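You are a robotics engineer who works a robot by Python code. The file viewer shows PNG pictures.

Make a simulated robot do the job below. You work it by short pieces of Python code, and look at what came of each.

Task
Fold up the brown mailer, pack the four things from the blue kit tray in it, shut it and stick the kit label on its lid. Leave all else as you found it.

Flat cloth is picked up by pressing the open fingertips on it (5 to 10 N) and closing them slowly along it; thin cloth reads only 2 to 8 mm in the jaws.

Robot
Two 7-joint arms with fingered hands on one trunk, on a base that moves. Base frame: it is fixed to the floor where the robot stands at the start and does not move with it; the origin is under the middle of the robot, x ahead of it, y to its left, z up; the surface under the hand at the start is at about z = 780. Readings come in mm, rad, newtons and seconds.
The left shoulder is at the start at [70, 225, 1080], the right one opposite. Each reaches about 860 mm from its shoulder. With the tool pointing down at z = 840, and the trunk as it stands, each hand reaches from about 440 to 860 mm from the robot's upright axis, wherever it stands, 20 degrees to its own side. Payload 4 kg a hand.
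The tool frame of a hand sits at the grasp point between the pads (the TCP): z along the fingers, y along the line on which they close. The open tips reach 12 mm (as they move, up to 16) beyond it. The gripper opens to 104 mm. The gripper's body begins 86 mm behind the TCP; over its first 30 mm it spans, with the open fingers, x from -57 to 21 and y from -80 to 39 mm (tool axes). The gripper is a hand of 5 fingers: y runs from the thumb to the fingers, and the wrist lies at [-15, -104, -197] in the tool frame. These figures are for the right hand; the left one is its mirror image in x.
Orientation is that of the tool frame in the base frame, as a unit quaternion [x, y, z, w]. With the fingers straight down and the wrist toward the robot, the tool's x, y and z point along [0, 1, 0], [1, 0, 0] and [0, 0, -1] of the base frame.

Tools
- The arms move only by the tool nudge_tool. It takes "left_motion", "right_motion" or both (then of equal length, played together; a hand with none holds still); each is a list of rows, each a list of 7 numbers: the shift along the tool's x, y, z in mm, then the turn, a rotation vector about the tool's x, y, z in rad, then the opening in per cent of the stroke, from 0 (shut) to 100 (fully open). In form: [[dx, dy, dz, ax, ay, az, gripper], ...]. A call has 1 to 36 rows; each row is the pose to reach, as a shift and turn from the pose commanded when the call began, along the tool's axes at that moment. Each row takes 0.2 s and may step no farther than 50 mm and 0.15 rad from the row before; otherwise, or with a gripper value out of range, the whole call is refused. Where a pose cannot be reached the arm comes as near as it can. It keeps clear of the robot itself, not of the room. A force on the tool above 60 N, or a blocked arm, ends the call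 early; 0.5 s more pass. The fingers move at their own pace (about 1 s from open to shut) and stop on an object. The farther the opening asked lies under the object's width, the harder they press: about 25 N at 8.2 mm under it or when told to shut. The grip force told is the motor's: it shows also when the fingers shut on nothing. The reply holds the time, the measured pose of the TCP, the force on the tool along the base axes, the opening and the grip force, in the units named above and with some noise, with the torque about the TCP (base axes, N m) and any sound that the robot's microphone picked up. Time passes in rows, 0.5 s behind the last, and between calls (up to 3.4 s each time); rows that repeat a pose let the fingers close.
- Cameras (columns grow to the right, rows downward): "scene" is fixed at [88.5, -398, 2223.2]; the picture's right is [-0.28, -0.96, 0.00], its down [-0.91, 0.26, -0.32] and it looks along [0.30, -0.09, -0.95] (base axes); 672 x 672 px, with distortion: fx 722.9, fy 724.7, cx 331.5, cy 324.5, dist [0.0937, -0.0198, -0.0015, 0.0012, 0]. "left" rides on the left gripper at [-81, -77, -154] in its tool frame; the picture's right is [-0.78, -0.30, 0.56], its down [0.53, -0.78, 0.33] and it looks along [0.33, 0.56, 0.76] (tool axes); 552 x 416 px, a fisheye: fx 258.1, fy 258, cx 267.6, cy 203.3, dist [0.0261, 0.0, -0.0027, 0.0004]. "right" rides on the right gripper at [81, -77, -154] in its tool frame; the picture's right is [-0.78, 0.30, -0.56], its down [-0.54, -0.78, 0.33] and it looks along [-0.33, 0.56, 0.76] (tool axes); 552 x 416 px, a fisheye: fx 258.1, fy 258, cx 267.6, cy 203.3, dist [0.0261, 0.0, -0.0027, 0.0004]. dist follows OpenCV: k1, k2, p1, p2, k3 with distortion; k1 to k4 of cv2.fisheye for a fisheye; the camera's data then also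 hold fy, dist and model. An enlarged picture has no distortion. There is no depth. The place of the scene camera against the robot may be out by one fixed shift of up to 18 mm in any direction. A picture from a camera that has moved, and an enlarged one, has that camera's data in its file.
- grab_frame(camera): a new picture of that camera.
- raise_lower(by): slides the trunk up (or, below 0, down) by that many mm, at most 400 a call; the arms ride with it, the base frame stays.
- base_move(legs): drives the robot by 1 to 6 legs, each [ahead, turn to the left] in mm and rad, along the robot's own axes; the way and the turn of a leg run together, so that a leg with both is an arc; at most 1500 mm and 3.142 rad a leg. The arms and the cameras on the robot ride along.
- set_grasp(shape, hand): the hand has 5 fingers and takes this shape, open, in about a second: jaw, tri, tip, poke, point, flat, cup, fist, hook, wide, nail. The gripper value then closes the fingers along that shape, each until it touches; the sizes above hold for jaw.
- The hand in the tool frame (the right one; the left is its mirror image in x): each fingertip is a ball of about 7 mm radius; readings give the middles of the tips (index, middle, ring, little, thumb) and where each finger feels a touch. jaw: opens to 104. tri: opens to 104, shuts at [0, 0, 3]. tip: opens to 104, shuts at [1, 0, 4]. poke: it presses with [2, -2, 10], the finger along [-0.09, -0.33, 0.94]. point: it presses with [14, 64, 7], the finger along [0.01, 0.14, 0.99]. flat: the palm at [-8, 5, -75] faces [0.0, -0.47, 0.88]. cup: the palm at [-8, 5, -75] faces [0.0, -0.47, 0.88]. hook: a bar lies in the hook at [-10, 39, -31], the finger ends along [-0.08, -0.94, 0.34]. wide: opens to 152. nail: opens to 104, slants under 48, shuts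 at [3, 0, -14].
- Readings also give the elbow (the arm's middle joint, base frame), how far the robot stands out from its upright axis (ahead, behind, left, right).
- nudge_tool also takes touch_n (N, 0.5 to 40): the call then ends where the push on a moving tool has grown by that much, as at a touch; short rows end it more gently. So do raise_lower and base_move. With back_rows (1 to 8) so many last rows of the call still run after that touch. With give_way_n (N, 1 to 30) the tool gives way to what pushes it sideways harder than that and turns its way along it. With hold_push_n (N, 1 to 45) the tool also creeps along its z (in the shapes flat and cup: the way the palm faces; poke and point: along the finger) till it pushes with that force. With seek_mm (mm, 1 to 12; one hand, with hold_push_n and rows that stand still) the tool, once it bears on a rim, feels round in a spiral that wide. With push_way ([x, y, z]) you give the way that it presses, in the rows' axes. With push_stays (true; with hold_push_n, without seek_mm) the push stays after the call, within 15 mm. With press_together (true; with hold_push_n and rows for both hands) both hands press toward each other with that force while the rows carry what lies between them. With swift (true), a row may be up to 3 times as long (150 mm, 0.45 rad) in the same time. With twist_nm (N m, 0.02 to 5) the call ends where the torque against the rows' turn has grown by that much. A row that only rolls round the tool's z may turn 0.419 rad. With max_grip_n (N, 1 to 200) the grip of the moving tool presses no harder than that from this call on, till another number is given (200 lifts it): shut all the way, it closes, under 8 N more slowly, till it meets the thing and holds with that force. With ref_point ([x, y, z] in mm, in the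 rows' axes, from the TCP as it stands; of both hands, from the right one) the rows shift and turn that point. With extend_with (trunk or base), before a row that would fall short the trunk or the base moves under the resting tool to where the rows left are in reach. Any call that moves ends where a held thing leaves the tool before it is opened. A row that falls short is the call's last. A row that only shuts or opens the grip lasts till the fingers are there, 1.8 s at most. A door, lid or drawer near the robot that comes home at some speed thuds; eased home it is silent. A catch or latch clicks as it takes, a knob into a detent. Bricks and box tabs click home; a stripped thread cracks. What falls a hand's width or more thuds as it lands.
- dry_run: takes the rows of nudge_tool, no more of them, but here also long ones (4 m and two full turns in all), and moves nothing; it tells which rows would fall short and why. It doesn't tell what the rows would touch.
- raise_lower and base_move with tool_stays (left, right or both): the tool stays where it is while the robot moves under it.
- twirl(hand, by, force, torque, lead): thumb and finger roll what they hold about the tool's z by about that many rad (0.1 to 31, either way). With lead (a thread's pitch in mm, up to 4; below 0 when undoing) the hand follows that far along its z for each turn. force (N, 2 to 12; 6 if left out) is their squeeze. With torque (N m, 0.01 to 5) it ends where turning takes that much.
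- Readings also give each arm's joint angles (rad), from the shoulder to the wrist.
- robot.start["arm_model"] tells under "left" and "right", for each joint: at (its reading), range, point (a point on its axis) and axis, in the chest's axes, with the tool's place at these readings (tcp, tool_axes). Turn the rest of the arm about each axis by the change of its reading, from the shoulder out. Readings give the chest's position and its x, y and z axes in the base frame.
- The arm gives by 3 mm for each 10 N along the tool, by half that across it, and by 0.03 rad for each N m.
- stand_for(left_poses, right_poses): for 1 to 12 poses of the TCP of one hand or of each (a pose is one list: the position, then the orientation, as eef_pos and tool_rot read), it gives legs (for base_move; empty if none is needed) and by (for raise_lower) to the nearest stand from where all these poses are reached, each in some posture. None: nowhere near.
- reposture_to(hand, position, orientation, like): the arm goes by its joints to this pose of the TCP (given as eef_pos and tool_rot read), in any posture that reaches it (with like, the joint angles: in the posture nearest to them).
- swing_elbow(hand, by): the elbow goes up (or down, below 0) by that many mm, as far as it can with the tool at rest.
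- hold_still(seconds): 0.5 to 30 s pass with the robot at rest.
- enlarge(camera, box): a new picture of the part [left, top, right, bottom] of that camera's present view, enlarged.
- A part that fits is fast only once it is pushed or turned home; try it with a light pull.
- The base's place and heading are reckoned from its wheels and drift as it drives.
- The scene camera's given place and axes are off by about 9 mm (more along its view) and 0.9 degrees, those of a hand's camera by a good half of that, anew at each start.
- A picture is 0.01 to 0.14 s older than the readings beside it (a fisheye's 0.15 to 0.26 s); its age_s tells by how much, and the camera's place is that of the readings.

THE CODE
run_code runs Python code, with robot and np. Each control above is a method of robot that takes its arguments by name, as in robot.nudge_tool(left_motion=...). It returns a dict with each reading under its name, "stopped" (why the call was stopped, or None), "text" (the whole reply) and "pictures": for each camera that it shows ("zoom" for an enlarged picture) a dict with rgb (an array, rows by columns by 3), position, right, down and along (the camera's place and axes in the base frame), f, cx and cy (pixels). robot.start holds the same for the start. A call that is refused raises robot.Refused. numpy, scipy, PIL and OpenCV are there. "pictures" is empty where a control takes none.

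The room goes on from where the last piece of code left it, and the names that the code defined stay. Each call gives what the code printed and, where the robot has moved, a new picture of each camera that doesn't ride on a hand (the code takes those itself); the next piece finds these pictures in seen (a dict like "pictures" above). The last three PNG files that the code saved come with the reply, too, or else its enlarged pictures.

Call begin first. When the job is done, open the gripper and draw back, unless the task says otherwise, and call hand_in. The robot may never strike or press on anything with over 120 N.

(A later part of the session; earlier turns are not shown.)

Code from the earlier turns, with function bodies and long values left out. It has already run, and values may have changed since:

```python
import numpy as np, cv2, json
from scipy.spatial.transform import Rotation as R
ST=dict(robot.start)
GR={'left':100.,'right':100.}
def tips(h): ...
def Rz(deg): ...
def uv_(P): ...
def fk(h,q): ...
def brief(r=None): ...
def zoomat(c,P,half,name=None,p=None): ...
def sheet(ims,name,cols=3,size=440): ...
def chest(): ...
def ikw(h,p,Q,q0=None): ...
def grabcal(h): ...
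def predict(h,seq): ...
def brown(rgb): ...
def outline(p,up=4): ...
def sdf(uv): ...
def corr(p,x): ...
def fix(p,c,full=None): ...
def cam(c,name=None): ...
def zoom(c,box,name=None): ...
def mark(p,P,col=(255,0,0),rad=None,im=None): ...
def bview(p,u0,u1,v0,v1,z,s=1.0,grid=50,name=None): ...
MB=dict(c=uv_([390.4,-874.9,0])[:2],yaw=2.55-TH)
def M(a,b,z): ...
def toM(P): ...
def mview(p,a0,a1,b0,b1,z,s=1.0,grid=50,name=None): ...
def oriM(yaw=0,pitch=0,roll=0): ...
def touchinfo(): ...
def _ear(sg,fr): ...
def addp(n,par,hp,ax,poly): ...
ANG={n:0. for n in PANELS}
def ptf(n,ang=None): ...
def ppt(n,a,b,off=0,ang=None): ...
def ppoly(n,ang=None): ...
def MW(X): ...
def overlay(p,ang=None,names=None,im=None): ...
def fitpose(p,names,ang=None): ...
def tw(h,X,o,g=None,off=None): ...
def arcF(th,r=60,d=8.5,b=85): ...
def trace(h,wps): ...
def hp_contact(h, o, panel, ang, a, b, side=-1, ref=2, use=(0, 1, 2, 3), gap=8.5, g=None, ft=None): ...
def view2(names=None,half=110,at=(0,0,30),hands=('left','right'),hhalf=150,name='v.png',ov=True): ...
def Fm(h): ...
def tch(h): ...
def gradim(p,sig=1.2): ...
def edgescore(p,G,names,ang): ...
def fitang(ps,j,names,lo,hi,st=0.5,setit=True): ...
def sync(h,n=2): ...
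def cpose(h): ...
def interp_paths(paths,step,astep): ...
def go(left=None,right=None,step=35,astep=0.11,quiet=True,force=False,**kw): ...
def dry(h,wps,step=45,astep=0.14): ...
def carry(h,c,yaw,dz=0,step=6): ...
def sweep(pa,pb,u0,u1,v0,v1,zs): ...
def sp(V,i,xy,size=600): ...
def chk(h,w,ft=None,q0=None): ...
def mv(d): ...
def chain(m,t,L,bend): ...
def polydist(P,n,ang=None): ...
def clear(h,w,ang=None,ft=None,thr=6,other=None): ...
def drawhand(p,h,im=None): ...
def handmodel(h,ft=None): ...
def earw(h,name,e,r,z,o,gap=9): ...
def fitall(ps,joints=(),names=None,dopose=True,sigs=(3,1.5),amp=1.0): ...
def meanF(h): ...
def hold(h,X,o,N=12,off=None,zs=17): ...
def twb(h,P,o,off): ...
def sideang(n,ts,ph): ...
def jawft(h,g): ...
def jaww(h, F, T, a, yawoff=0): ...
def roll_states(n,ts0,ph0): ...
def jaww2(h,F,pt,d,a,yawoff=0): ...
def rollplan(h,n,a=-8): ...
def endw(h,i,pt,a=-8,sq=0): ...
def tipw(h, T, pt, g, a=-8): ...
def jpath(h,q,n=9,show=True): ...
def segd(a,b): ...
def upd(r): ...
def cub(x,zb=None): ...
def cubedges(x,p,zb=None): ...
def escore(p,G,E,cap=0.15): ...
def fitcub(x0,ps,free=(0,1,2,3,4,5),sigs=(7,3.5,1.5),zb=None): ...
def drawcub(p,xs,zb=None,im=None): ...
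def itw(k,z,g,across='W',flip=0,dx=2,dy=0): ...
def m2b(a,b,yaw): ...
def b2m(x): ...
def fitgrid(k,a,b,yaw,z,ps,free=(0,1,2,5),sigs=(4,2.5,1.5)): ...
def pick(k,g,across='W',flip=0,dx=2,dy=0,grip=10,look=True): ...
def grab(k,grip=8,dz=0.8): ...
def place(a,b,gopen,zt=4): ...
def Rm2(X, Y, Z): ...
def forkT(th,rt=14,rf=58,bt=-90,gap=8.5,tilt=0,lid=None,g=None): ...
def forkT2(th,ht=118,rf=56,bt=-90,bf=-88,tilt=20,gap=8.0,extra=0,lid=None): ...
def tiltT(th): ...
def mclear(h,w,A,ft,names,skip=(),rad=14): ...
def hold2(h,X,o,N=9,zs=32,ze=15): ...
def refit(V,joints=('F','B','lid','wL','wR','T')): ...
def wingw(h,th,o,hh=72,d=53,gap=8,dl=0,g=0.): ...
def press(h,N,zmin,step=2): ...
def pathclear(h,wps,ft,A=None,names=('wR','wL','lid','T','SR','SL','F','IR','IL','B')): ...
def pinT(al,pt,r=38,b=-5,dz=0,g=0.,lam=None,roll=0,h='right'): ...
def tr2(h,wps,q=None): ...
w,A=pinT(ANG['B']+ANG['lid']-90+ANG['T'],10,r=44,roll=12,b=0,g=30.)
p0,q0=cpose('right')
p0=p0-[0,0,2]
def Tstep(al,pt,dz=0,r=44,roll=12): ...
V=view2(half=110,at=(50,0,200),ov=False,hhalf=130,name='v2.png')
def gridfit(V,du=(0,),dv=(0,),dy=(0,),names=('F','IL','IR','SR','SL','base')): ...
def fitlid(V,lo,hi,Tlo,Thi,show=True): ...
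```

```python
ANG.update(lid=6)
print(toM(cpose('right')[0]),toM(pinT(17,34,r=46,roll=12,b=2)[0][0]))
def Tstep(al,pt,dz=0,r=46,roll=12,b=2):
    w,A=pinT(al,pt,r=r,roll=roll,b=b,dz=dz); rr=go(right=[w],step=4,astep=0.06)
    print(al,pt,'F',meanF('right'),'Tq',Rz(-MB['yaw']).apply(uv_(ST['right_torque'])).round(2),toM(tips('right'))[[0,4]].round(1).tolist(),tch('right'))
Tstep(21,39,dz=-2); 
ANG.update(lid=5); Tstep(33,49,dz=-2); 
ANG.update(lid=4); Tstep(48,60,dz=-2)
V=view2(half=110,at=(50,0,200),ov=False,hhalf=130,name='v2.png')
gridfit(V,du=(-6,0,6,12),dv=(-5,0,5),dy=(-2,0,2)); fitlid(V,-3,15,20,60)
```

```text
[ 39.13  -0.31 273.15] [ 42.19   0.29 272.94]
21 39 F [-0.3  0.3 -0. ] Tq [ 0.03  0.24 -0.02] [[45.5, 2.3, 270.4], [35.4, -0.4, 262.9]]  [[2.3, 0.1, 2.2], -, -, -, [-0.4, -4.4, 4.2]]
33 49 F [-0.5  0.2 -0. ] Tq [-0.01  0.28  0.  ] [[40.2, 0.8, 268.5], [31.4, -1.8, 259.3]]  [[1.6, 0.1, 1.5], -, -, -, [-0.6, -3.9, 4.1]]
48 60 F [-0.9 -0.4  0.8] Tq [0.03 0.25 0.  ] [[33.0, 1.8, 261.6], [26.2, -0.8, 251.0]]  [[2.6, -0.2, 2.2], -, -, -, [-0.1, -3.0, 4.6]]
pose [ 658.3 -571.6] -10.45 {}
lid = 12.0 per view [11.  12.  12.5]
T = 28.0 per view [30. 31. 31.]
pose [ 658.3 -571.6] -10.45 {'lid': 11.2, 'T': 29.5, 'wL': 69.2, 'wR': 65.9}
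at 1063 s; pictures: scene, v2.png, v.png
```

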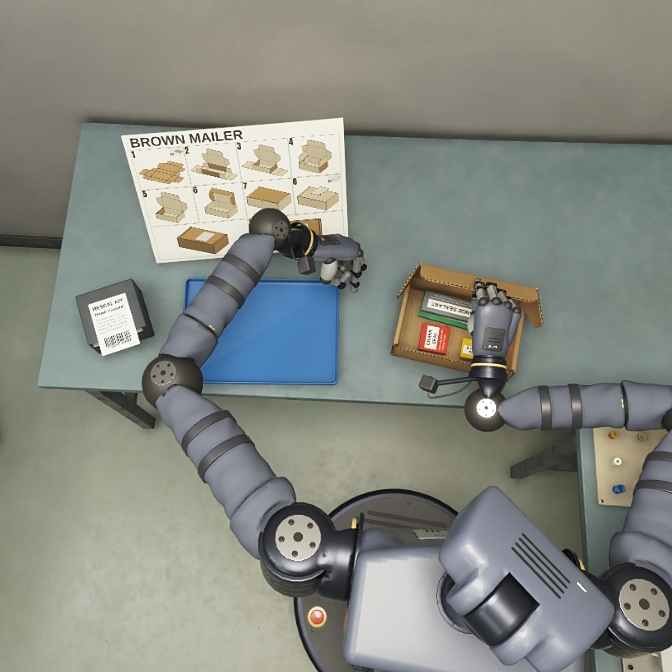

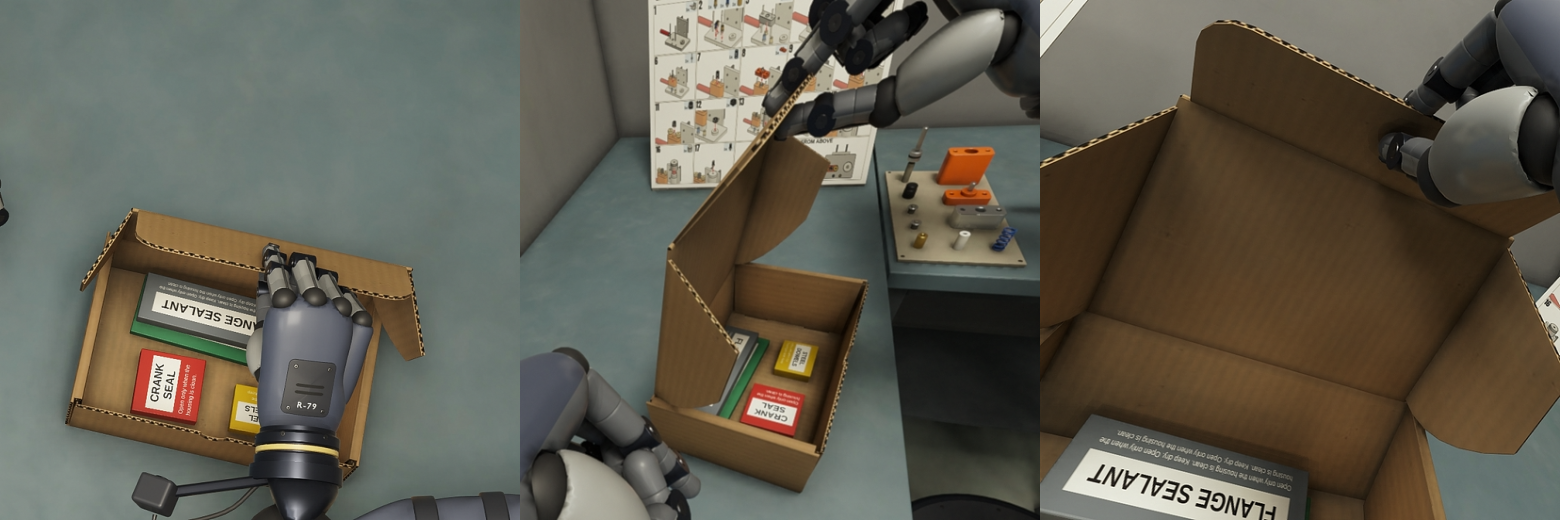

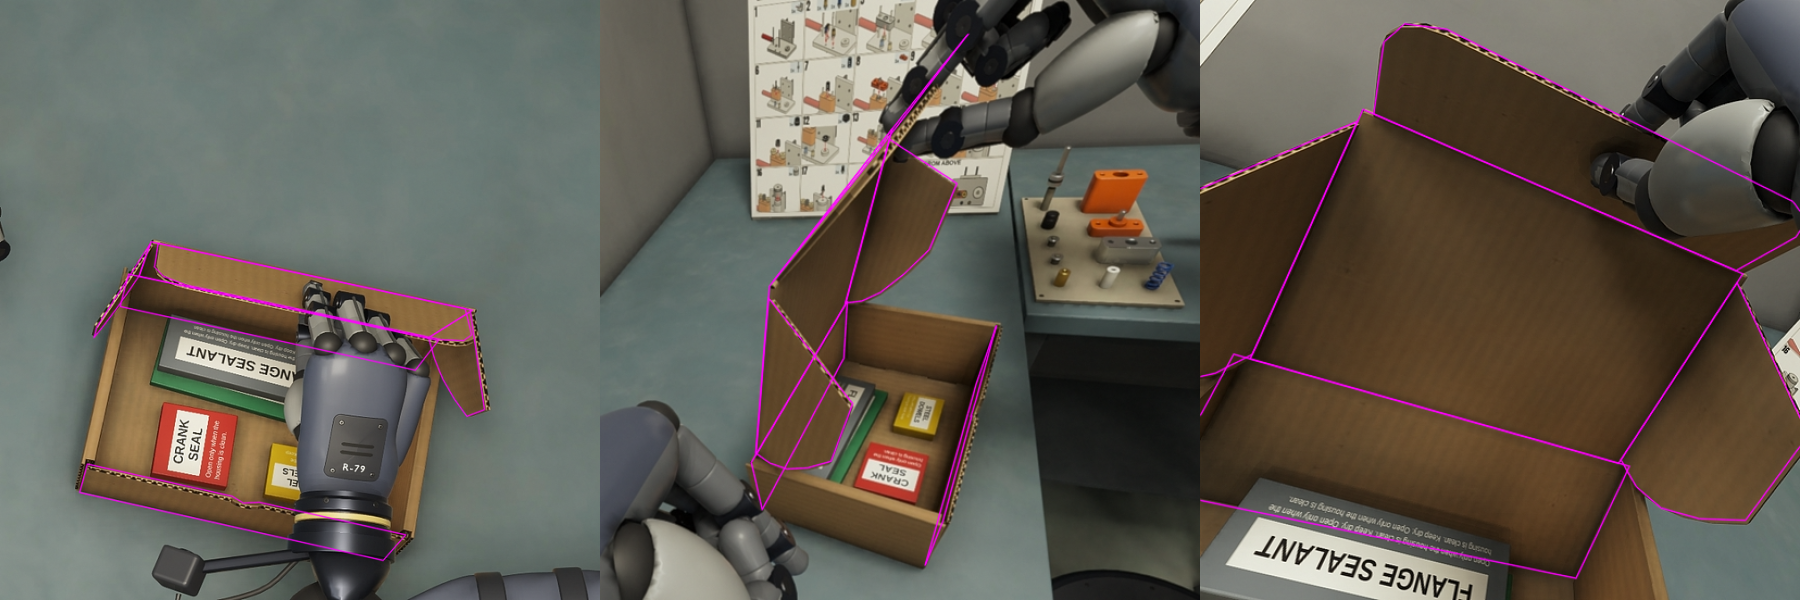

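```python
def onT(P):
    Rm,t=ptf('T',ANG); L=(P-t)@Rm; return (L-[304.5,0,1]).round(1)
print(onT(toM(tips('right'))[[0,4]]), toM(cpose('right')[0]))
ANG.update(lid=10); print(toM(pinT(42,60,r=46,roll=12,b=-2)[0][0]))
ANG.update(lid=9); Tstep(55,68,dz=-2,b=-2,r=45)
ANG.update(lid=7); Tstep(68,76,dz=-2,b=-2,r=45)
ANG.update(lid=5); Tstep(80,82,dz=-2,b=-2,r=45)
print(ST['right_joint angles'])
V=view2(half=110,at=(50,0,200),ov=False,hhalf=130,name='v2.png')
gridfit(V,du=(-6,0,6,12),dv=(-5,0,5),dy=(-2,0,2)); fitlid(V,-3,20,50,90)
print(onT(toM(tips('right'))[[0,4]]))
```

```text
[[46.1  1.3 -5.1]
 [42.7 -1.2  7.1]] [  9.5   -0.06 257.25]
[ 13.44  -3.71 260.39]
55 68 F [-1.6  0.9  4. ] Tq [ 0.06  0.17 -0.03] [[15.2, -2.1, 256.3], [10.2, -4.1, 245.5]]  [[1.8, -0.6, 3.2], -, -, -, [-0.7, -2.4, 3.7]]
68 76 F [-2.2  1.   5.6] Tq [ 0.03  0.04 -0.05] [[14.2, -1.5, 249.2], [10.8, -4.4, 237.5]]  [[2.3, 0.6, 4.6], -, -, -, [-0.1, -1.8, 2.1]]
80 82 F [-2.2  1.   7. ] Tq [ 0.09 -0.03  0.01] [[16.2, -3.0, 241.3], [13.3, -3.9, 230.2]]  [[2.2, 1.6, 3.7], -, -, -, [-0.3, -1.2, 2.5]]
[1.223, 0.38, -2.002, 1.854, -0.997, -1.738, 1.991]
pose [ 663.6 -567.7] -10.7 {}
lid = 15.0 per view [18.   9.5 -3. ]
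T = 83.0 per view [79. 56. 83.]
pose [ 663.6 -567.7] -10.7 {'lid': 14.2, 'T': 83.8, 'wL': 75.1, 'wR': 54.0}
[[ 21.1  -7.8 -22.9]
 [ 25.8  -8.6 -12.5]]
at 1067 s; pictures: scene, v2.png, v.png
```

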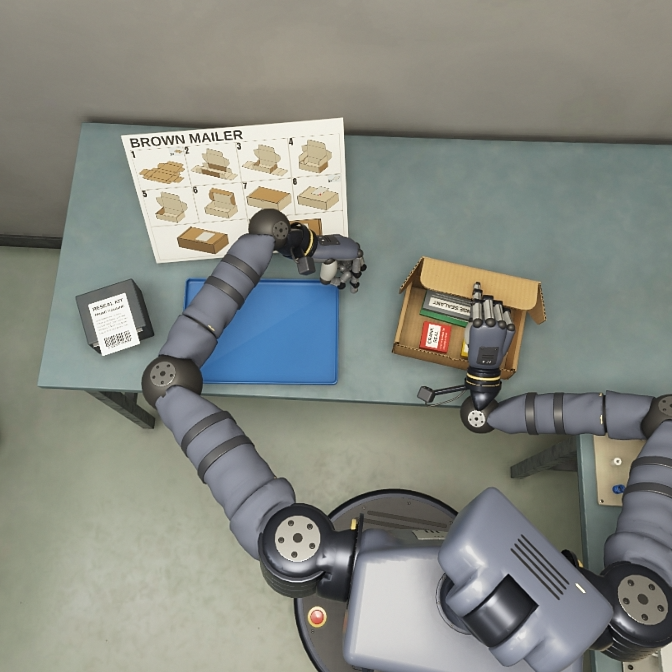

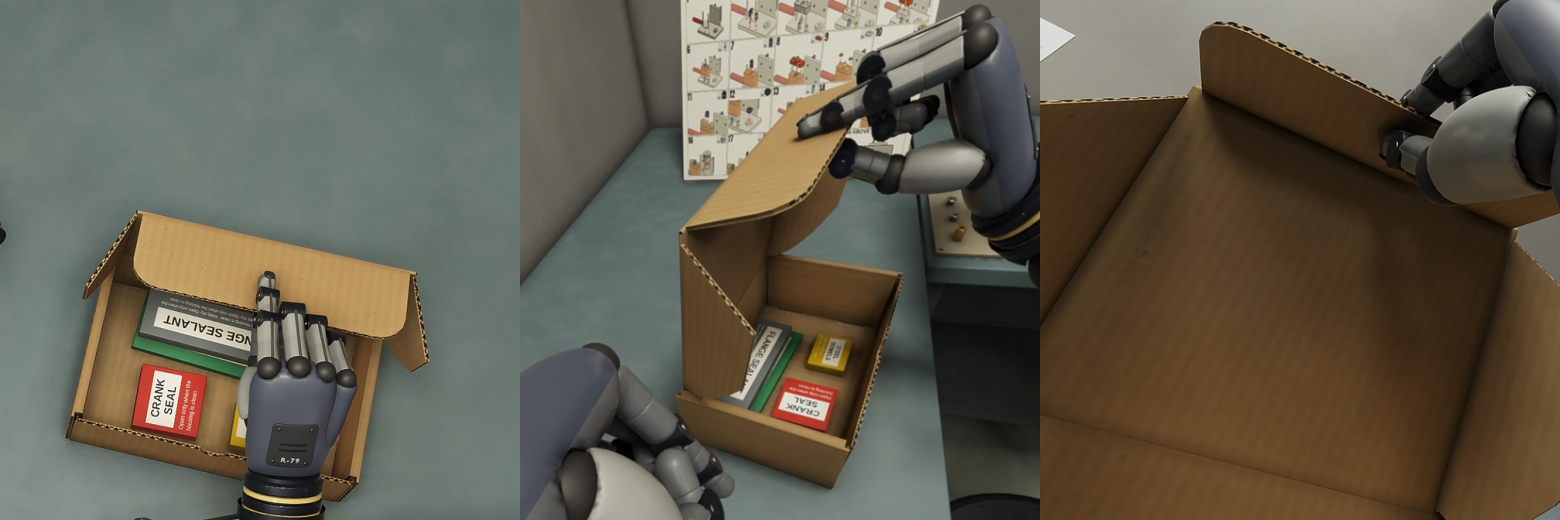

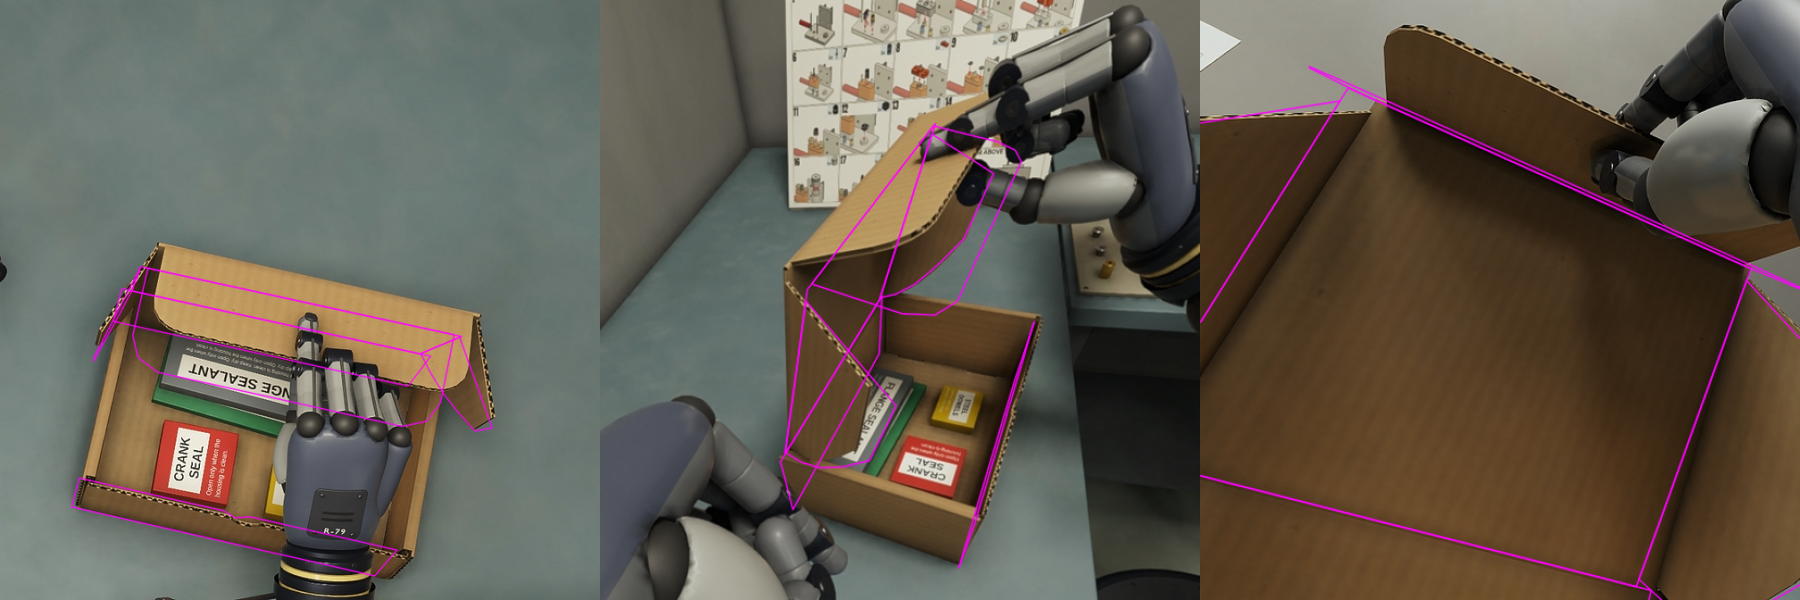

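```python
ANG.update(lid=5,T=70,wL=69,wR=66)
fitlid(V,0,9,60,80,show=False); print(onT(toM(tips('right'))[[0,4]]))
al=ANG['B']+ANG['lid']-90+ANG['T']; P=toM(tips('right'))[[0,4]].mean(0); rr=onT(P)[0]
off=toM(cpose('right')[0])-toM(pinT(al,82,r=rr,roll=12,b=P[1])[0][0]); print(al,rr,off)
sheet([overlay(p,names=['B','lid','wR','T','F','wL']) for p in V],'v.png',3,600)
```

```text
lid = 9.0 per view [7.5 9.  9. ]
T = 62.0 per view [60. 60. 66.]
pose [ 663.6 -567.7] -10.7 {'lid': 7.6, 'T': 65.7, 'wL': 77.2, 'wR': 63.9}
[[44.3 -7.8 -3.8]
 [44.2 -8.6  7.6]]
74.46625631871314 44.2 [ 0.49  1.44 -5.14]
at 1067 s; pictures: v.png
```

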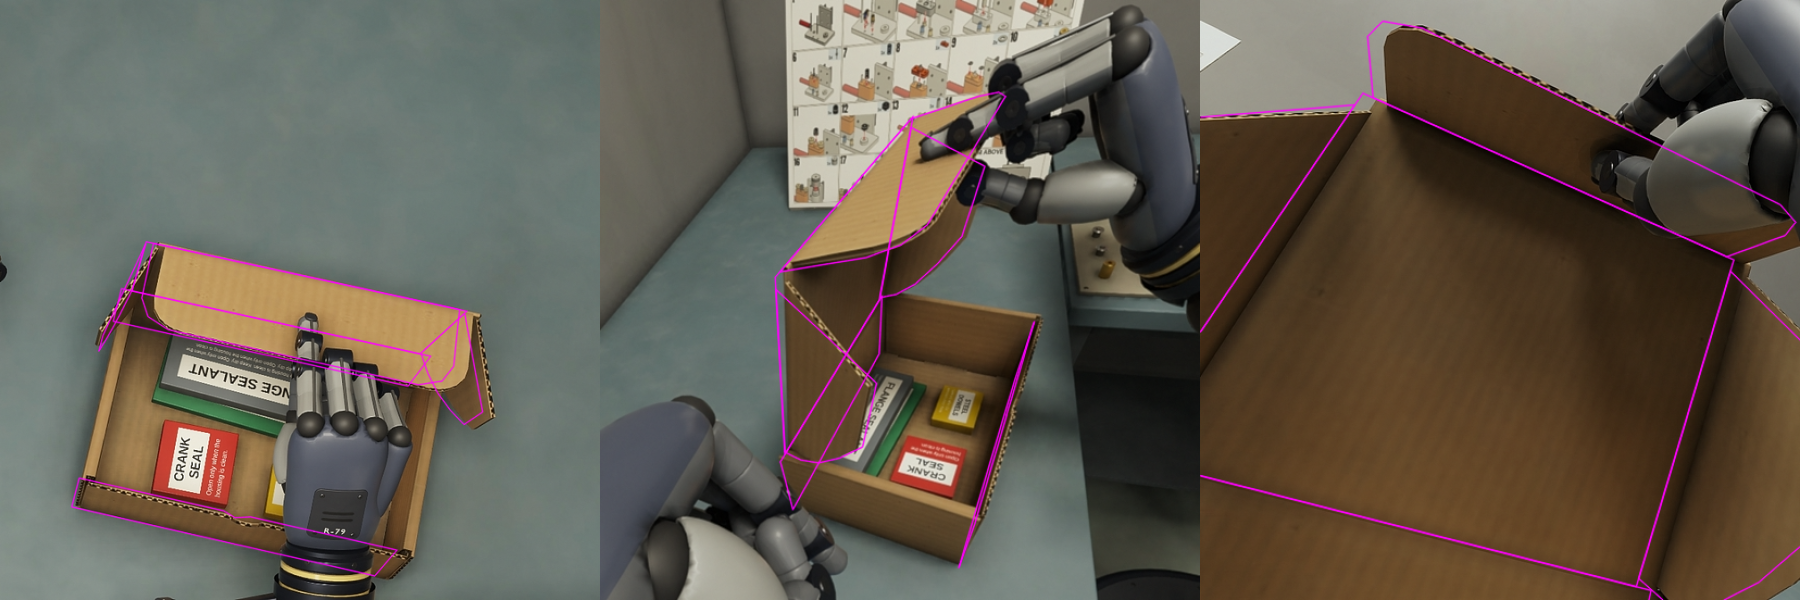

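```python
p0,q0=cpose('right'); go(right=[(p0+mv([0,3,0]),q0,0.)],max_grip_n=14)
ANG.update(lid=6.5,wL=69,wR=66); Tstep(86,87,dz=-4,b=-4,r=44)
ANG.update(lid=5.5); Tstep(97,90,dz=-4,b=-4,r=44)
ANG.update(lid=5); Tstep(106,92,dz=-4,b=-4,r=44)
print(ST['right_joint angles'],uv_(ST['right_elbow']))
V=view2(half=110,at=(50,0,200),ov=False,hhalf=130,name='v2.png')
ANG.update(T=98); gridfit(V,du=(-3,0,3),dv=(-5,0,5),dy=(-2,0,2)); fitlid(V,0,10,85,112)
print(onT(toM(tips('right'))[[0,4]]))
```

```text
86 87 F [-2.1 -0.9  6. ] Tq [ 0.06 -0.06  0.  ] [[13.7, -5.1, 236.9], [10.1, -8.0, 224.9]]  [[1.5, 2.9, 5.7], -, -, -, [0.4, 0.2, 2.3]]
97 90 F [-2.  -0.   5.9] Tq [ 0.04 -0.11 -0.01] [[14.2, -4.4, 228.6], [12.0, -7.2, 217.0]]  [[2.4, 1.8, 5.3], -, -, -, [0.2, -1.4, 2.4]]
106 92 F [-1.1 -0.   5.8] Tq [ 0.03 -0.1   0.01] [[17.4, -4.3, 221.9], [16.6, -6.6, 207.9]]  [[2.6, 2.5, 6.6], -, -, -, [0.0, -1.0, 2.2]]
[1.096, 0.339, -1.974, 1.625, -1.237, -1.738, 2.058] [ 421.97 -859.31 1035.  ]
pose [ 662.3 -572.6] -12.81 {}
lid = 5.0 per view [4. 5. 4.]
T = 99.0 per view [ 93. 100.  98.]
pose [ 662.3 -572.6] -12.81 {'lid': 4.8, 'T': 99.7, 'wL': 71.0, 'wR': 62.1}
[[42.5  1.4 -7. ]
 [46.8 -0.9  6.3]]
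at 1072 s; pictures: scene, v2.png, v.png
```

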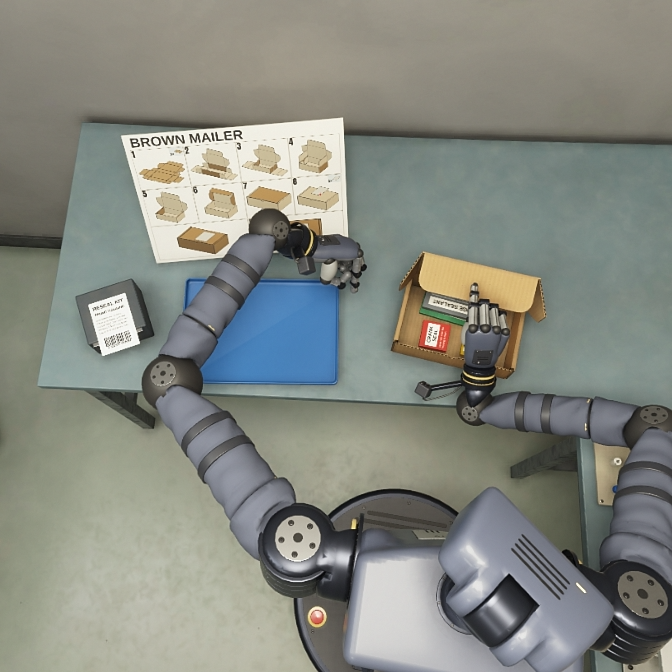

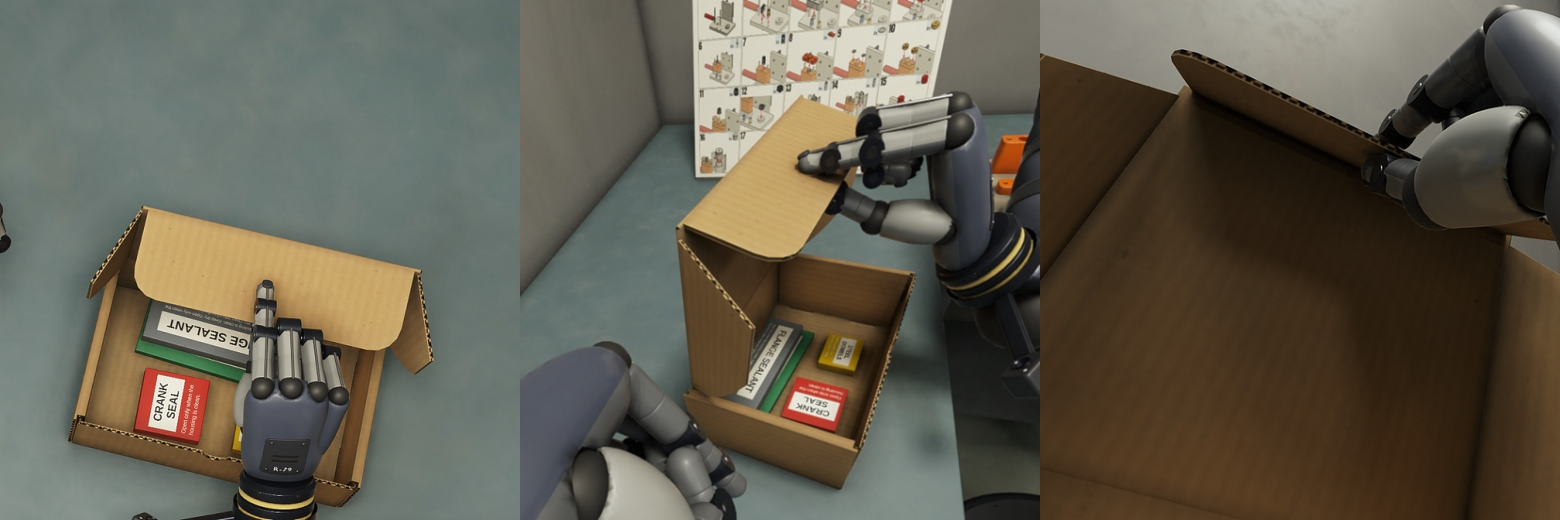

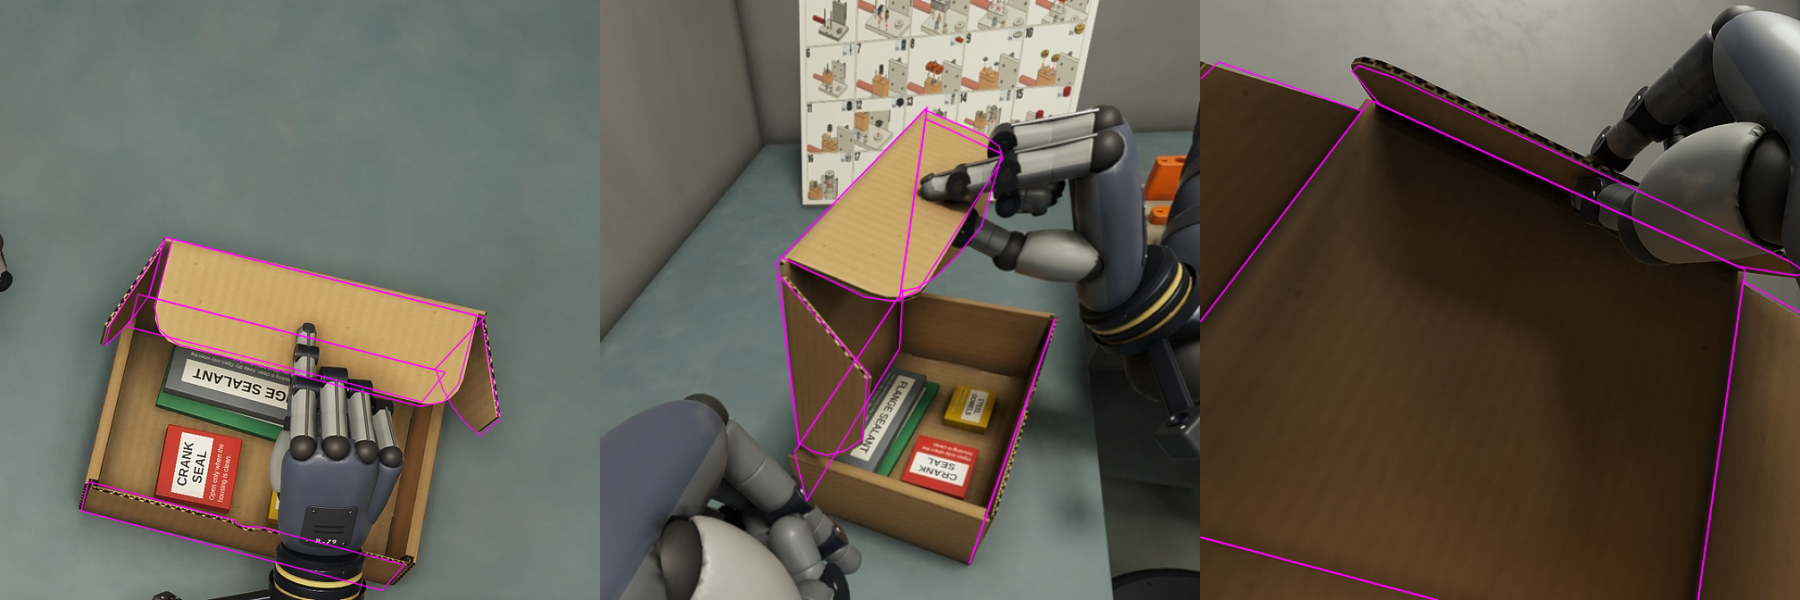

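```python
ANG.update(lid=4); Tstep(92,88,dz=-2,b=1,r=45)
ANG.update(lid=3); Tstep(78,78,dz=-1,b=1,r=45)
ANG.update(lid=2); Tstep(70,70,dz=0,b=1,r=45)
p0,q0=cpose('right'); go(right=[(p0,q0,35.)]); go(right=[(p0,q0,35.)]); print(tch('right'))
go(right=[(p0-q0.apply([0,0,50]),q0,35.)],step=10)
go(right=[(MW((-70,-40,290)),oriM(15,35,12),35.),(MW((-40,-200,270)),oriM(65,5,0),35.)],step=25)
V=view2(half=110,at=(30,0,150),ov=False,hhalf=170,name='v2.png')
ANG.update(T=66,lid=2); gridfit(V,du=(-3,0,3),dv=(-5,0,5),dy=(-2,0,2)); fitlid(V,-3,8,55,80); fitang(V,'F',['F'],80,95)
```

```text
92 88 F [-0.3  0.9  2.1] Tq [ 0.04 -0.   -0.01] [[20.5, 0.2, 233.4], [18.2, -0.5, 220.8]]  [[2.1, 0.7, 4.7], -, -, -, [1.2, -2.1, 2.9]]
78 78 F [ 0.  -0.7  1.4] Tq [0.07 0.03 0.  ] [[24.3, 1.3, 242.9], [19.9, 0.6, 230.9]]  [[1.5, 1.2, 4.9], -, -, -, [1.2, -2.2, 3.2]]
70 70 F [0.4 0.6 0.1] Tq [ 0.02 -0.03 -0.02] [[27.8, 0.3, 249.3], [22.3, -0.4, 238.6]]  [[1.5, 1.4, 3.8], -, -, -, [0.6, -2.0, 1.9]]

pose [ 663.3 -574.1] -11.4 {}
lid = 0.5 per view [0. 1. 2.]
T = 67.0 per view [64. 65. 66.]
pose [ 663.3 -574.1] -11.4 {'lid': 0.5, 'T': 67.8, 'wL': 67.4, 'wR': 65.5}
F = 88.5 per view [91.5 89.  89. ]
at 1085 s; pictures: scene, v2.png, v.png
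```

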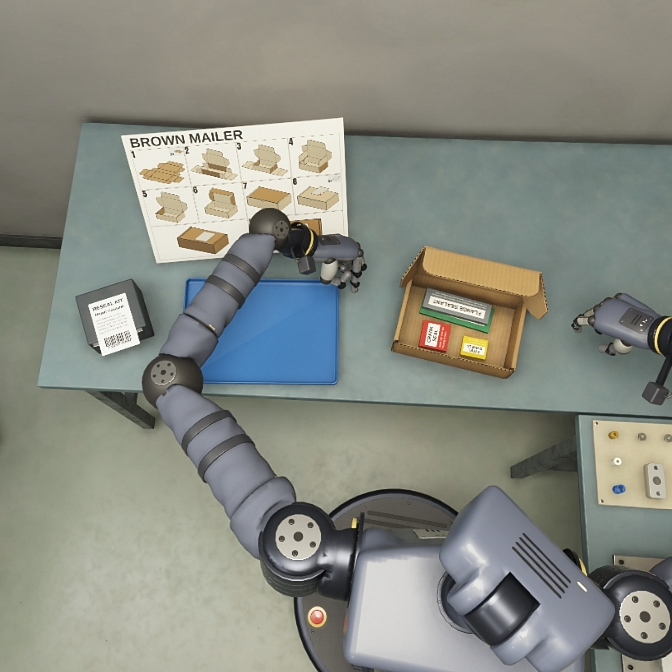

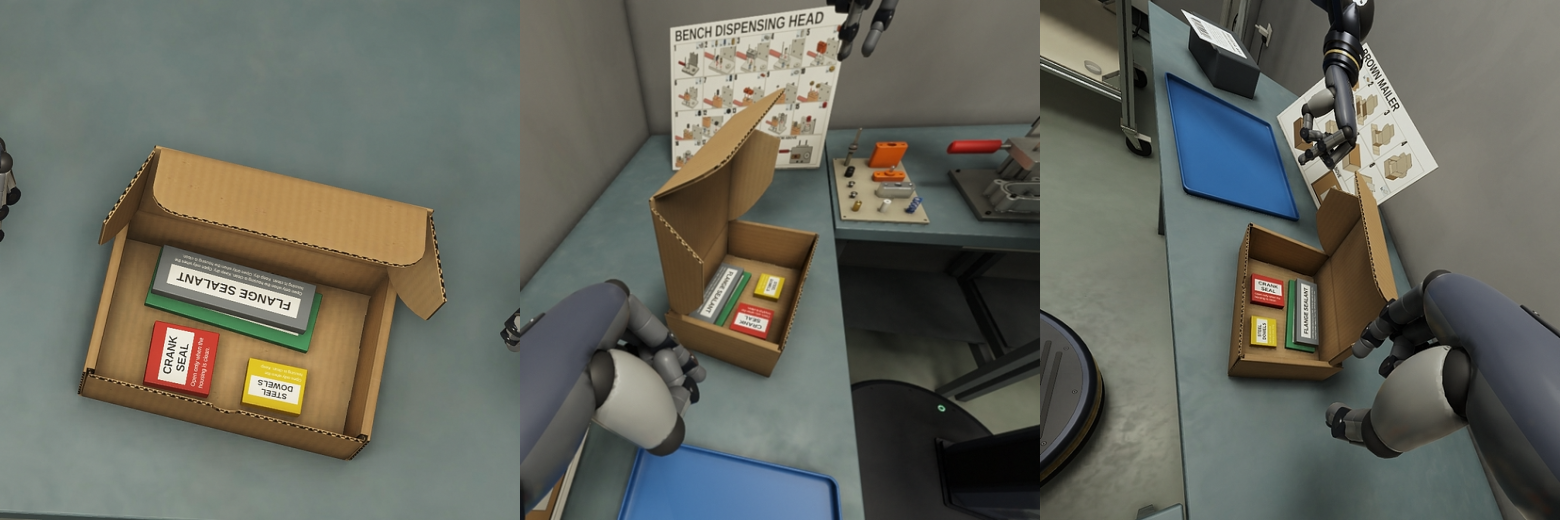

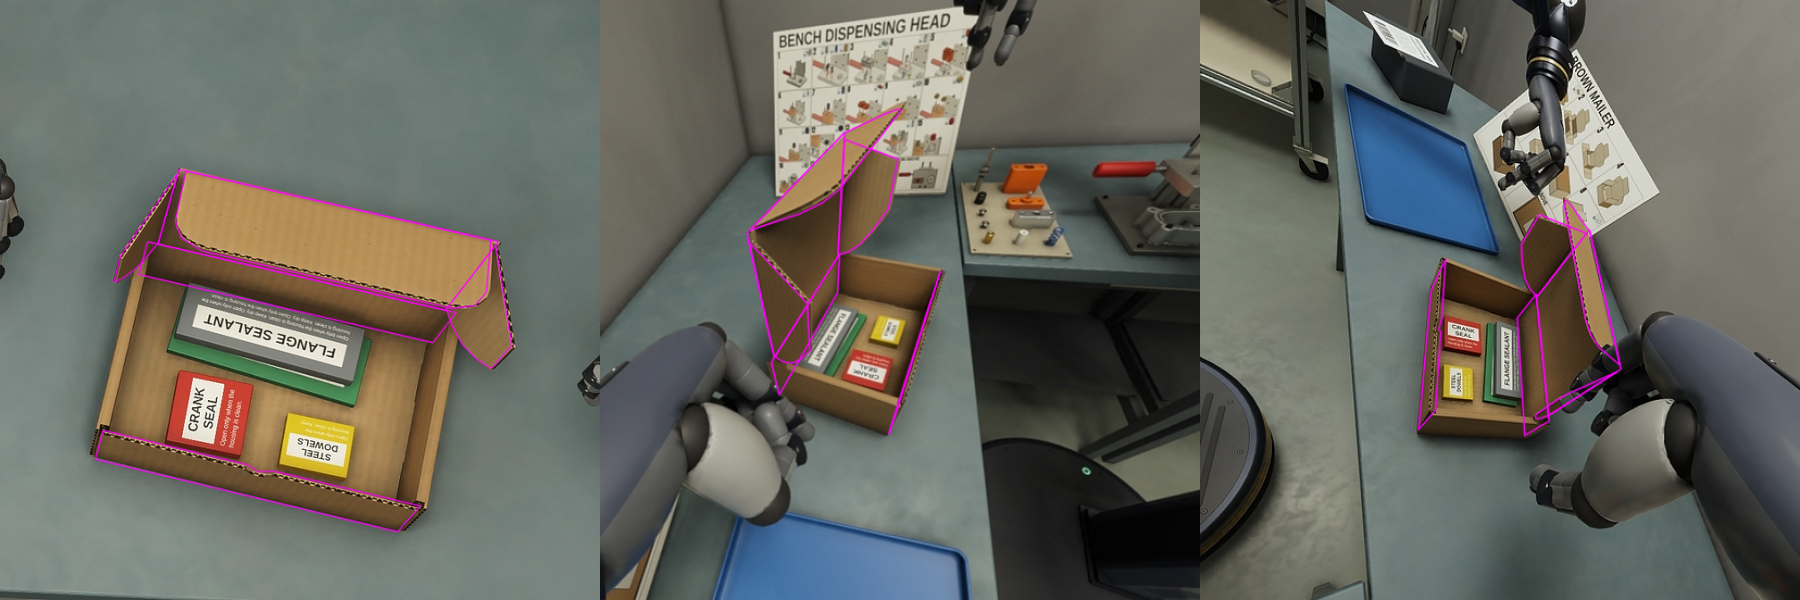

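```python
ANG.update(F=90,T=67,lid=0.5,wL=68,wR=65.5)
def cornerw(h,psi,th,rot=0,ht=116,dt=27,hf=128,bf=72,gt=7.0,gf=7.5,ds=0):
    s=-1 if h=='right' else 1; n='wR' if h=='right' else 'wL'
    A=dict(ANG); A['lid']=180-psi-A['B']; A['wL']=A['wR']=th
    Pt=ppt(n,153+ht-ds,s*(109.5+dt),-gt-1,A); Pf=ppt('lid',153+hf-ds,s*bf,-gf-1,A)
    d=Pf-Pt; L=np.linalg.norm(d); sp=np.sqrt(L*L-36); gg=(sp-15)/104*100
    ft=jawft(h,gg); e=d/L; Z=np.array([0,0,-1.]); Z=Z-e*(Z@e); Z/=np.linalg.norm(Z)
    Z=R.from_rotvec(e*np.radians(rot)*(-s)).apply(Z); nn=np.cross(e,Z)
    al=np.arctan2(ft[0][0],sp); Y=e*np.cos(al)-nn*np.sin(al); X=np.cross(Y,Z)
    o=Rm2(X,Y,Z)
    return (MW(Pt)-o.apply(ft[4]),o,float(gg)),A
NM=('wR','wL','lid','T','SR','SL','F')
for rot in (-15,0,15,30):
  print('rot',rot)
  for psi,th in ((88,65),(88,95),(60,95),(45,95),(28,95)):
    w,A=cornerw('right',psi,th,rot); wl,_=cornerw('left',psi,th,rot)
    c=clear('right',w,ang=A,ft=jawft('right',w[2]),thr=6,other=wl)
    qr=ikw('right',w[0],w[1]); ql=ikw('left',wl[0],wl[1])
    print(psi,th,round(w[2]),c,qr[0][3:],round(qr[1],3),ql[0][3:],round(ql[1],3),ql[2][5].round())
```

```text
rot -15
88 65 47 {'wR:t2': -5, 'lid:i1': -3, 'T:i1': -3, 'wR:t1': -3, 'lid:i2': -1, 'T:i2': 1} [ 1.79  1.12 -0.64  0.22] 0.0 [ 1.64  1.39 -0.66 -0.2 ] 0.0 [ 666. -364. 1148.]
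88 95 41 {'T:t0': -4, 'wR:t2': -3, 'T:t1': -2, 'lid:i2': 0, 'lid:i1': 0, 'T:i1': 0, 'wR:t1': 0, 'T:i2': 3} [ 1.88  0.77 -0.8   0.69] 0.001 [ 1.76  0.97 -0.69  0.37] 0.0 [ 634. -386. 1143.]
60 95 41 {'wR:t2': -1, 'lid:i2': 0, 'wR:t1': 4} [ 2.08  0.36 -0.5   0.77] 0.001 [ 1.94  0.87 -0.34  0.23] 0.0 [ 585. -321. 1075.]
45 95 41 {'wR:t2': -1, 'lid:i2': 0} [ 2.04  0.62 -0.23  0.34] 0.0 [ 1.88  1.86 -0.2  -0.88] 0.002 [ 586. -290. 1031.]
28 95 41 {'wR:t2': -1, 'lid:i2': 0} [ 1.87  2.19 -0.35 -1.38] 0.001 [ 1.69  2.37 -0.58 -1.56] 0.002 [ 612. -266.  984.]
rot 0
88 65 47 {'wR:t2': -1, 'lid:i2': 0, 'wR:t1': 1, 'lid:i1': 2, 'T:i1': 2, 'T:i2': 4} [ 1.6   1.68 -0.67 -0.18] 0.0 [ 1.41  1.79 -0.84 -0.49] 0.0 [ 716. -349. 1153.]
88 95 41 {'wR:t2': -1, 'lid:i2': 0, 'wR:t1': 2, 'lid:i1': 4, 'T:i1': 4, 'T:i2': 5} [ 1.74  1.25 -0.62  0.4 ] 0.0 [ 1.58  1.51 -0.67 -0.01] 0.0 [ 679. -361. 1148.]
60 95 41 {'wR:t2': -1, 'lid:i2': 0} [ 1.93  1.18 -0.24  0.24] 0.002 [ 1.76  1.84 -0.43 -0.55] 0.0 [ 634. -301. 1079.]
45 95 41 {'wR:t2': -1, 'lid:i2': 0} [ 1.87  2.12 -0.26 -0.9 ] 0.0 [ 1.69  2.22 -0.56 -1.09] 0.0 [ 637. -278. 1035.]
28 95 41 {'lid:i2': -1, 'wR:t2': -1, 'lid:m2': 6} [ 1.69  2.56 -0.58 -1.49] 0.002 [ 1.48  2.43 -0.88 -1.44] 0.0 [ 665. -266.  988.]
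rot 15
88 65 47 {'wR:t2': -1, 'lid:i2': 0, 'wR:t1': 5} [ 1.37  2.06 -0.85 -0.45] 0.0 [ 1.13  2.04 -1.08 -0.64] 0.0 [ 766. -337. 1144.]
88 95 41 {'wR:t2': -1, 'lid:i2': 0, 'wR:t1': 5} [ 1.56  1.79 -0.64 -0.02] 0.0 [ 1.36  1.9  -0.83 -0.31] 0.0 [ 726. -338. 1140.]
60 95 41 {'wR:t2': -1, 'lid:i2': 0} [ 1.73  2.17 -0.44 -0.64] 0.0 [ 1.53  2.19 -0.73 -0.79] 0.0 [ 684. -289. 1071.]
45 95 41 {'lid:i2': -1, 'wR:t2': -1} [ 1.66  2.5  -0.58 -1.12] 0.0 [ 1.44  2.38 -0.88 -1.11] 0.001 [ 688. -274. 1028.]
28 95 41 {'lid:i2': -1, 'wR:t2': -1, 'lid:m2': 3} [ 1.45  2.67 -0.88 -1.42] 0.0 [ 1.21  2.49 -1.19 -1.36] 0.0 [ 716. -274.  981.]
rot 30
88 65 47 {'wR:t2': -1, 'lid:i2': 0} [ 1.09  2.33 -1.08 -0.59] 0.0 [ 0.76  2.21 -1.35 -0.74] 0.001 [ 812. -328. 1122.]
88 95 41 {'wR:t2': -1, 'lid:i2': 0} [ 1.35  2.19 -0.8  -0.31] 0.0 [ 1.1   2.15 -1.05 -0.47] 0.0 [ 770. -320. 1119.]
60 95 41 {'lid:i2': -1, 'wR:t2': -1} [ 1.5   2.52 -0.73 -0.85] 0.0 [ 1.26  2.38 -1.03 -0.86] 0.0 [ 732. -284. 1052.]
45 95 41 {'lid:i2': -1, 'wR:t2': -1, 'lid:m2': 4} [ 1.41  2.67 -0.89 -1.13] 0.0 [ 1.15  2.49 -1.2  -1.09] 0.001 [ 737. -278. 1010.]
28 95 41 {'lid:i2': -1, 'lid:m2': -1, 'wR:t2': -1, 'lid:r2': 3} [ 1.17  2.75 -1.2  -1.35] 0.0 [ 0.86  2.53 -1.52 -1.31] 0.0 [ 763. -291.  965.]
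at 1085 s; pictures: none, as the robot has not moved
```

```python
go(left=[(MW((0,250,250)),oriM(-60,5,-5),0.)],step=25)
upd(robot.set_grasp(shape='jaw',hand='left')); GR['left']=100.
upd(robot.set_grasp(shape='jaw',hand='right')); GR['right']=100.
PSI0=180-ANG['B']-ANG['lid']; print(PSI0)
def cw(psi,th,**k):
    k.setdefault('bf',62); k.setdefault('rot',8)
    return {h:cornerw(h,psi,th,**k)[0] for h in('left','right')}
c0=cw(PSI0,66,gt=14,gf=14)
P={h:[(c0[h][0]+[0,0,95]+mv([0,(40 if h=='left' else -40),0]),c0[h][1],c0[h][2]),(c0[h][0]+[0,0,70],c0[h][1],c0[h][2]),c0[h]] for h in c0}
for h in P: print(h,pathclear(h,P[h],None))
```

```text
88.3
left ((6.4, 'lid:i2'), (np.float64(0.0006863449576191065), 1000000000.0, array([ 1.36,  0.55, -1.29,  1.18,  1.92, -1.07, -0.65])))
right ((5.9, 'wR:t2'), (np.float64(0.0011602400131724604), np.float64(200.671814102858), array([ 1.47,  0.71, -1.51,  1.4 ,  1.94, -0.85, -0.44])))
at 1088 s; pictures: scene
```

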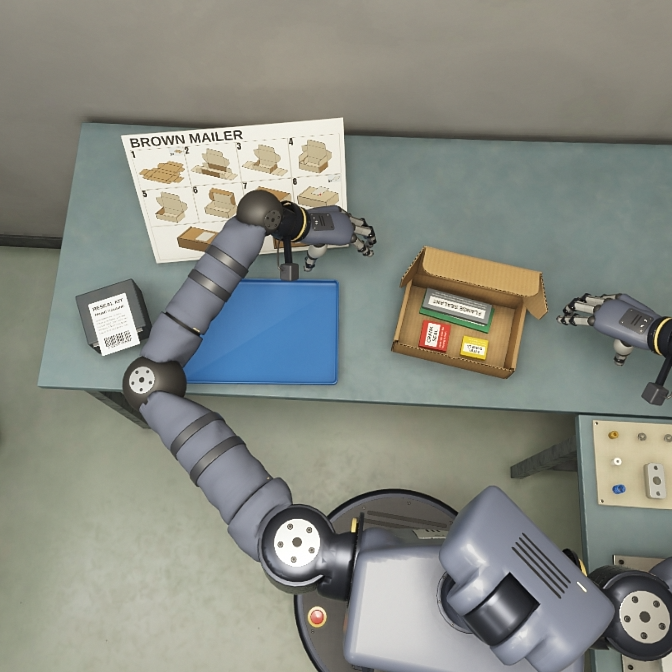

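```python
go(left=P['left'][:2],right=P['right'][:2],step=25)
r=go(left=P['left'][2:],right=P['right'][2:],step=8,touch_n=2)
def onP(n,P):
    Rm,t=ptf(n,ANG); return ((P-t)@Rm-[153,0,1]).round(1)
def rep():
    upd(robot.hold_still(seconds=0.5))
    for h,n in(('left','wL'),('right','wR')):
        T=toM(tips(h)); print(h,'F',Rz(-MB['yaw']).apply(uv_(ST[h+'_mean force'])).round(1),'thumb',T[4].round(1),onP(n,T[4]),'index',onP('lid',T[0]),tch(h))
rep()
V=view2(half=110,at=(50,0,150),ov=False,hhalf=190,name='v2.png')
```

```text
left F [ 0.2  0.2 -0.2] thumb [ 56.6 136.9 192.4] [116.9 135.  -19.3] index [128.8  63.8 -15.6] 
right F [-0.2  0.2  0.3] thumb [  52.7 -135.2  191.3] [ 116.  -138.6  -15. ] index [127.5 -62.  -13.4]
at 1097 s; pictures: scene, v2.png
```

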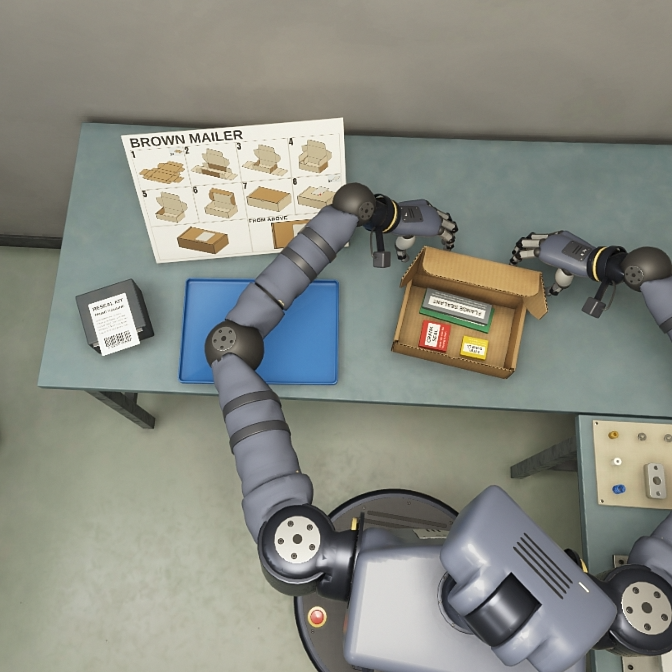

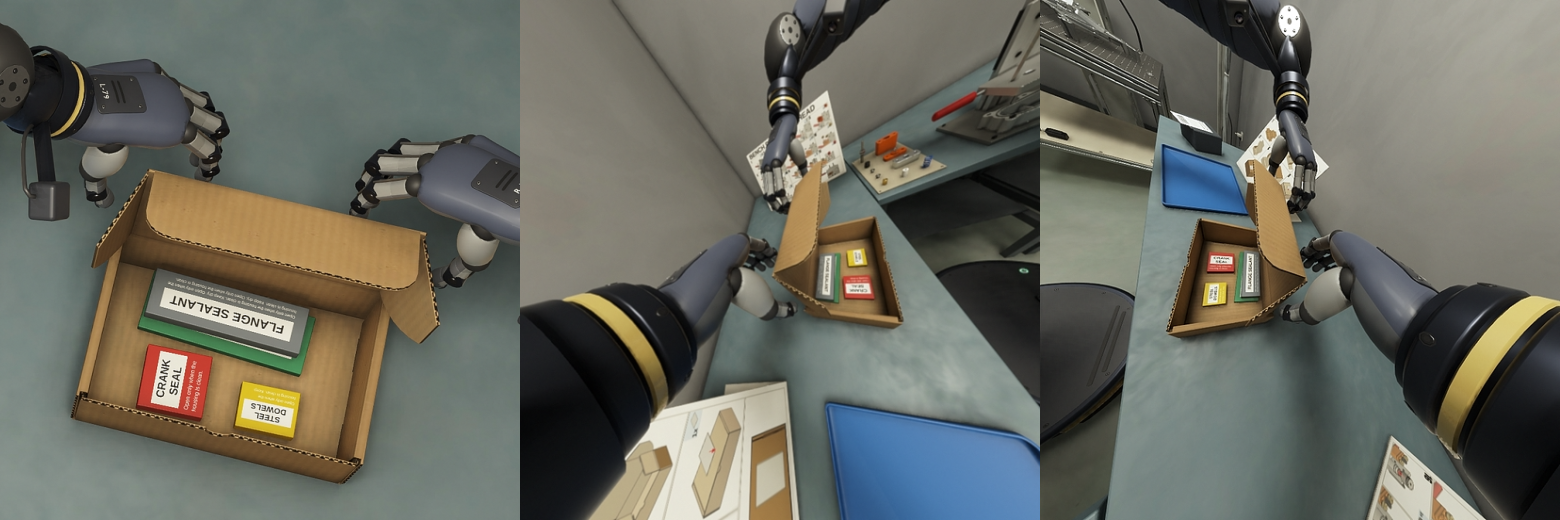

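```python
fitall(V,joints=('lid','T','wL','wR'),names=['F','IL','IR','base','lid','T','wL','wR'],sigs=(2,1.5),amp=0.4)
PSI0=180-ANG['B']-ANG['lid']
c1=cw(PSI0,94,gf=9.5); print(c1['left'][2])
sh=lambda h,d:(c1[h][0]+mv([2,(d if h=='left' else -d),0]),c1[h][1],c1[h][2])
r=go(left=[sh('left',18)],right=[sh('right',18)],step=3,max_grip_n=25)
rep()
r=go(left=[sh('left',8),c1['left']],right=[sh('right',8),c1['right']],step=2)
rep()
V=view2(half=110,at=(50,0,150),ov=False,hhalf=150,name='v2.png')
fitang(V,'lid',['lid','T'],-3,10); fitang(V,'wL',['wL'],70,105); fitang(V,'wR',['wR'],70,105)
sheet([overlay(p,names=['B','lid','wR','T','F','wL']) for p in V],'v.png',3,600)
```

```text
pose [ 663.3 -573.3] -11.6 {'lid': 0.3, 'T': 67.9, 'wL': 68.1, 'wR': 64.6}
49.53232389901226
left F [-0.  -0.1 -0.1] thumb [ 48.2 136.1 193. ] [117.7 142.8 -15.3] index [129.1  81.8 -11.7] 
right F [-0.1 -0.1  0.2] thumb [  46.3 -136.1  193.5] [ 118.2 -145.4  -12.4] index [130.  -82.2 -10.7] 
left F [0.4 2.4 1. ] thumb [ 46.7 118.9 192.4] [117.2 137.8   1.2] index [129.8  65.2 -10.3]  [-, -, -, -, [-3.9, -28.7, 5.0]]
right F [-0.4 -2.5 -0.3] thumb [  45.9 -117.   192.3] [ 117.1 -137.5    5. ] index [128.7 -63.  -10.2]  [-, -, -, -, [3.5, -29.5, 5.4]]
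lid = -0.5 per view [-0.5  0.  -1. ]
wL = 88.0 per view [88. 70. 86.]
wR = 89.5 per view [91.5 92.  89.5]
at 1102 s; pictures: scene, v2.png, v.png
```

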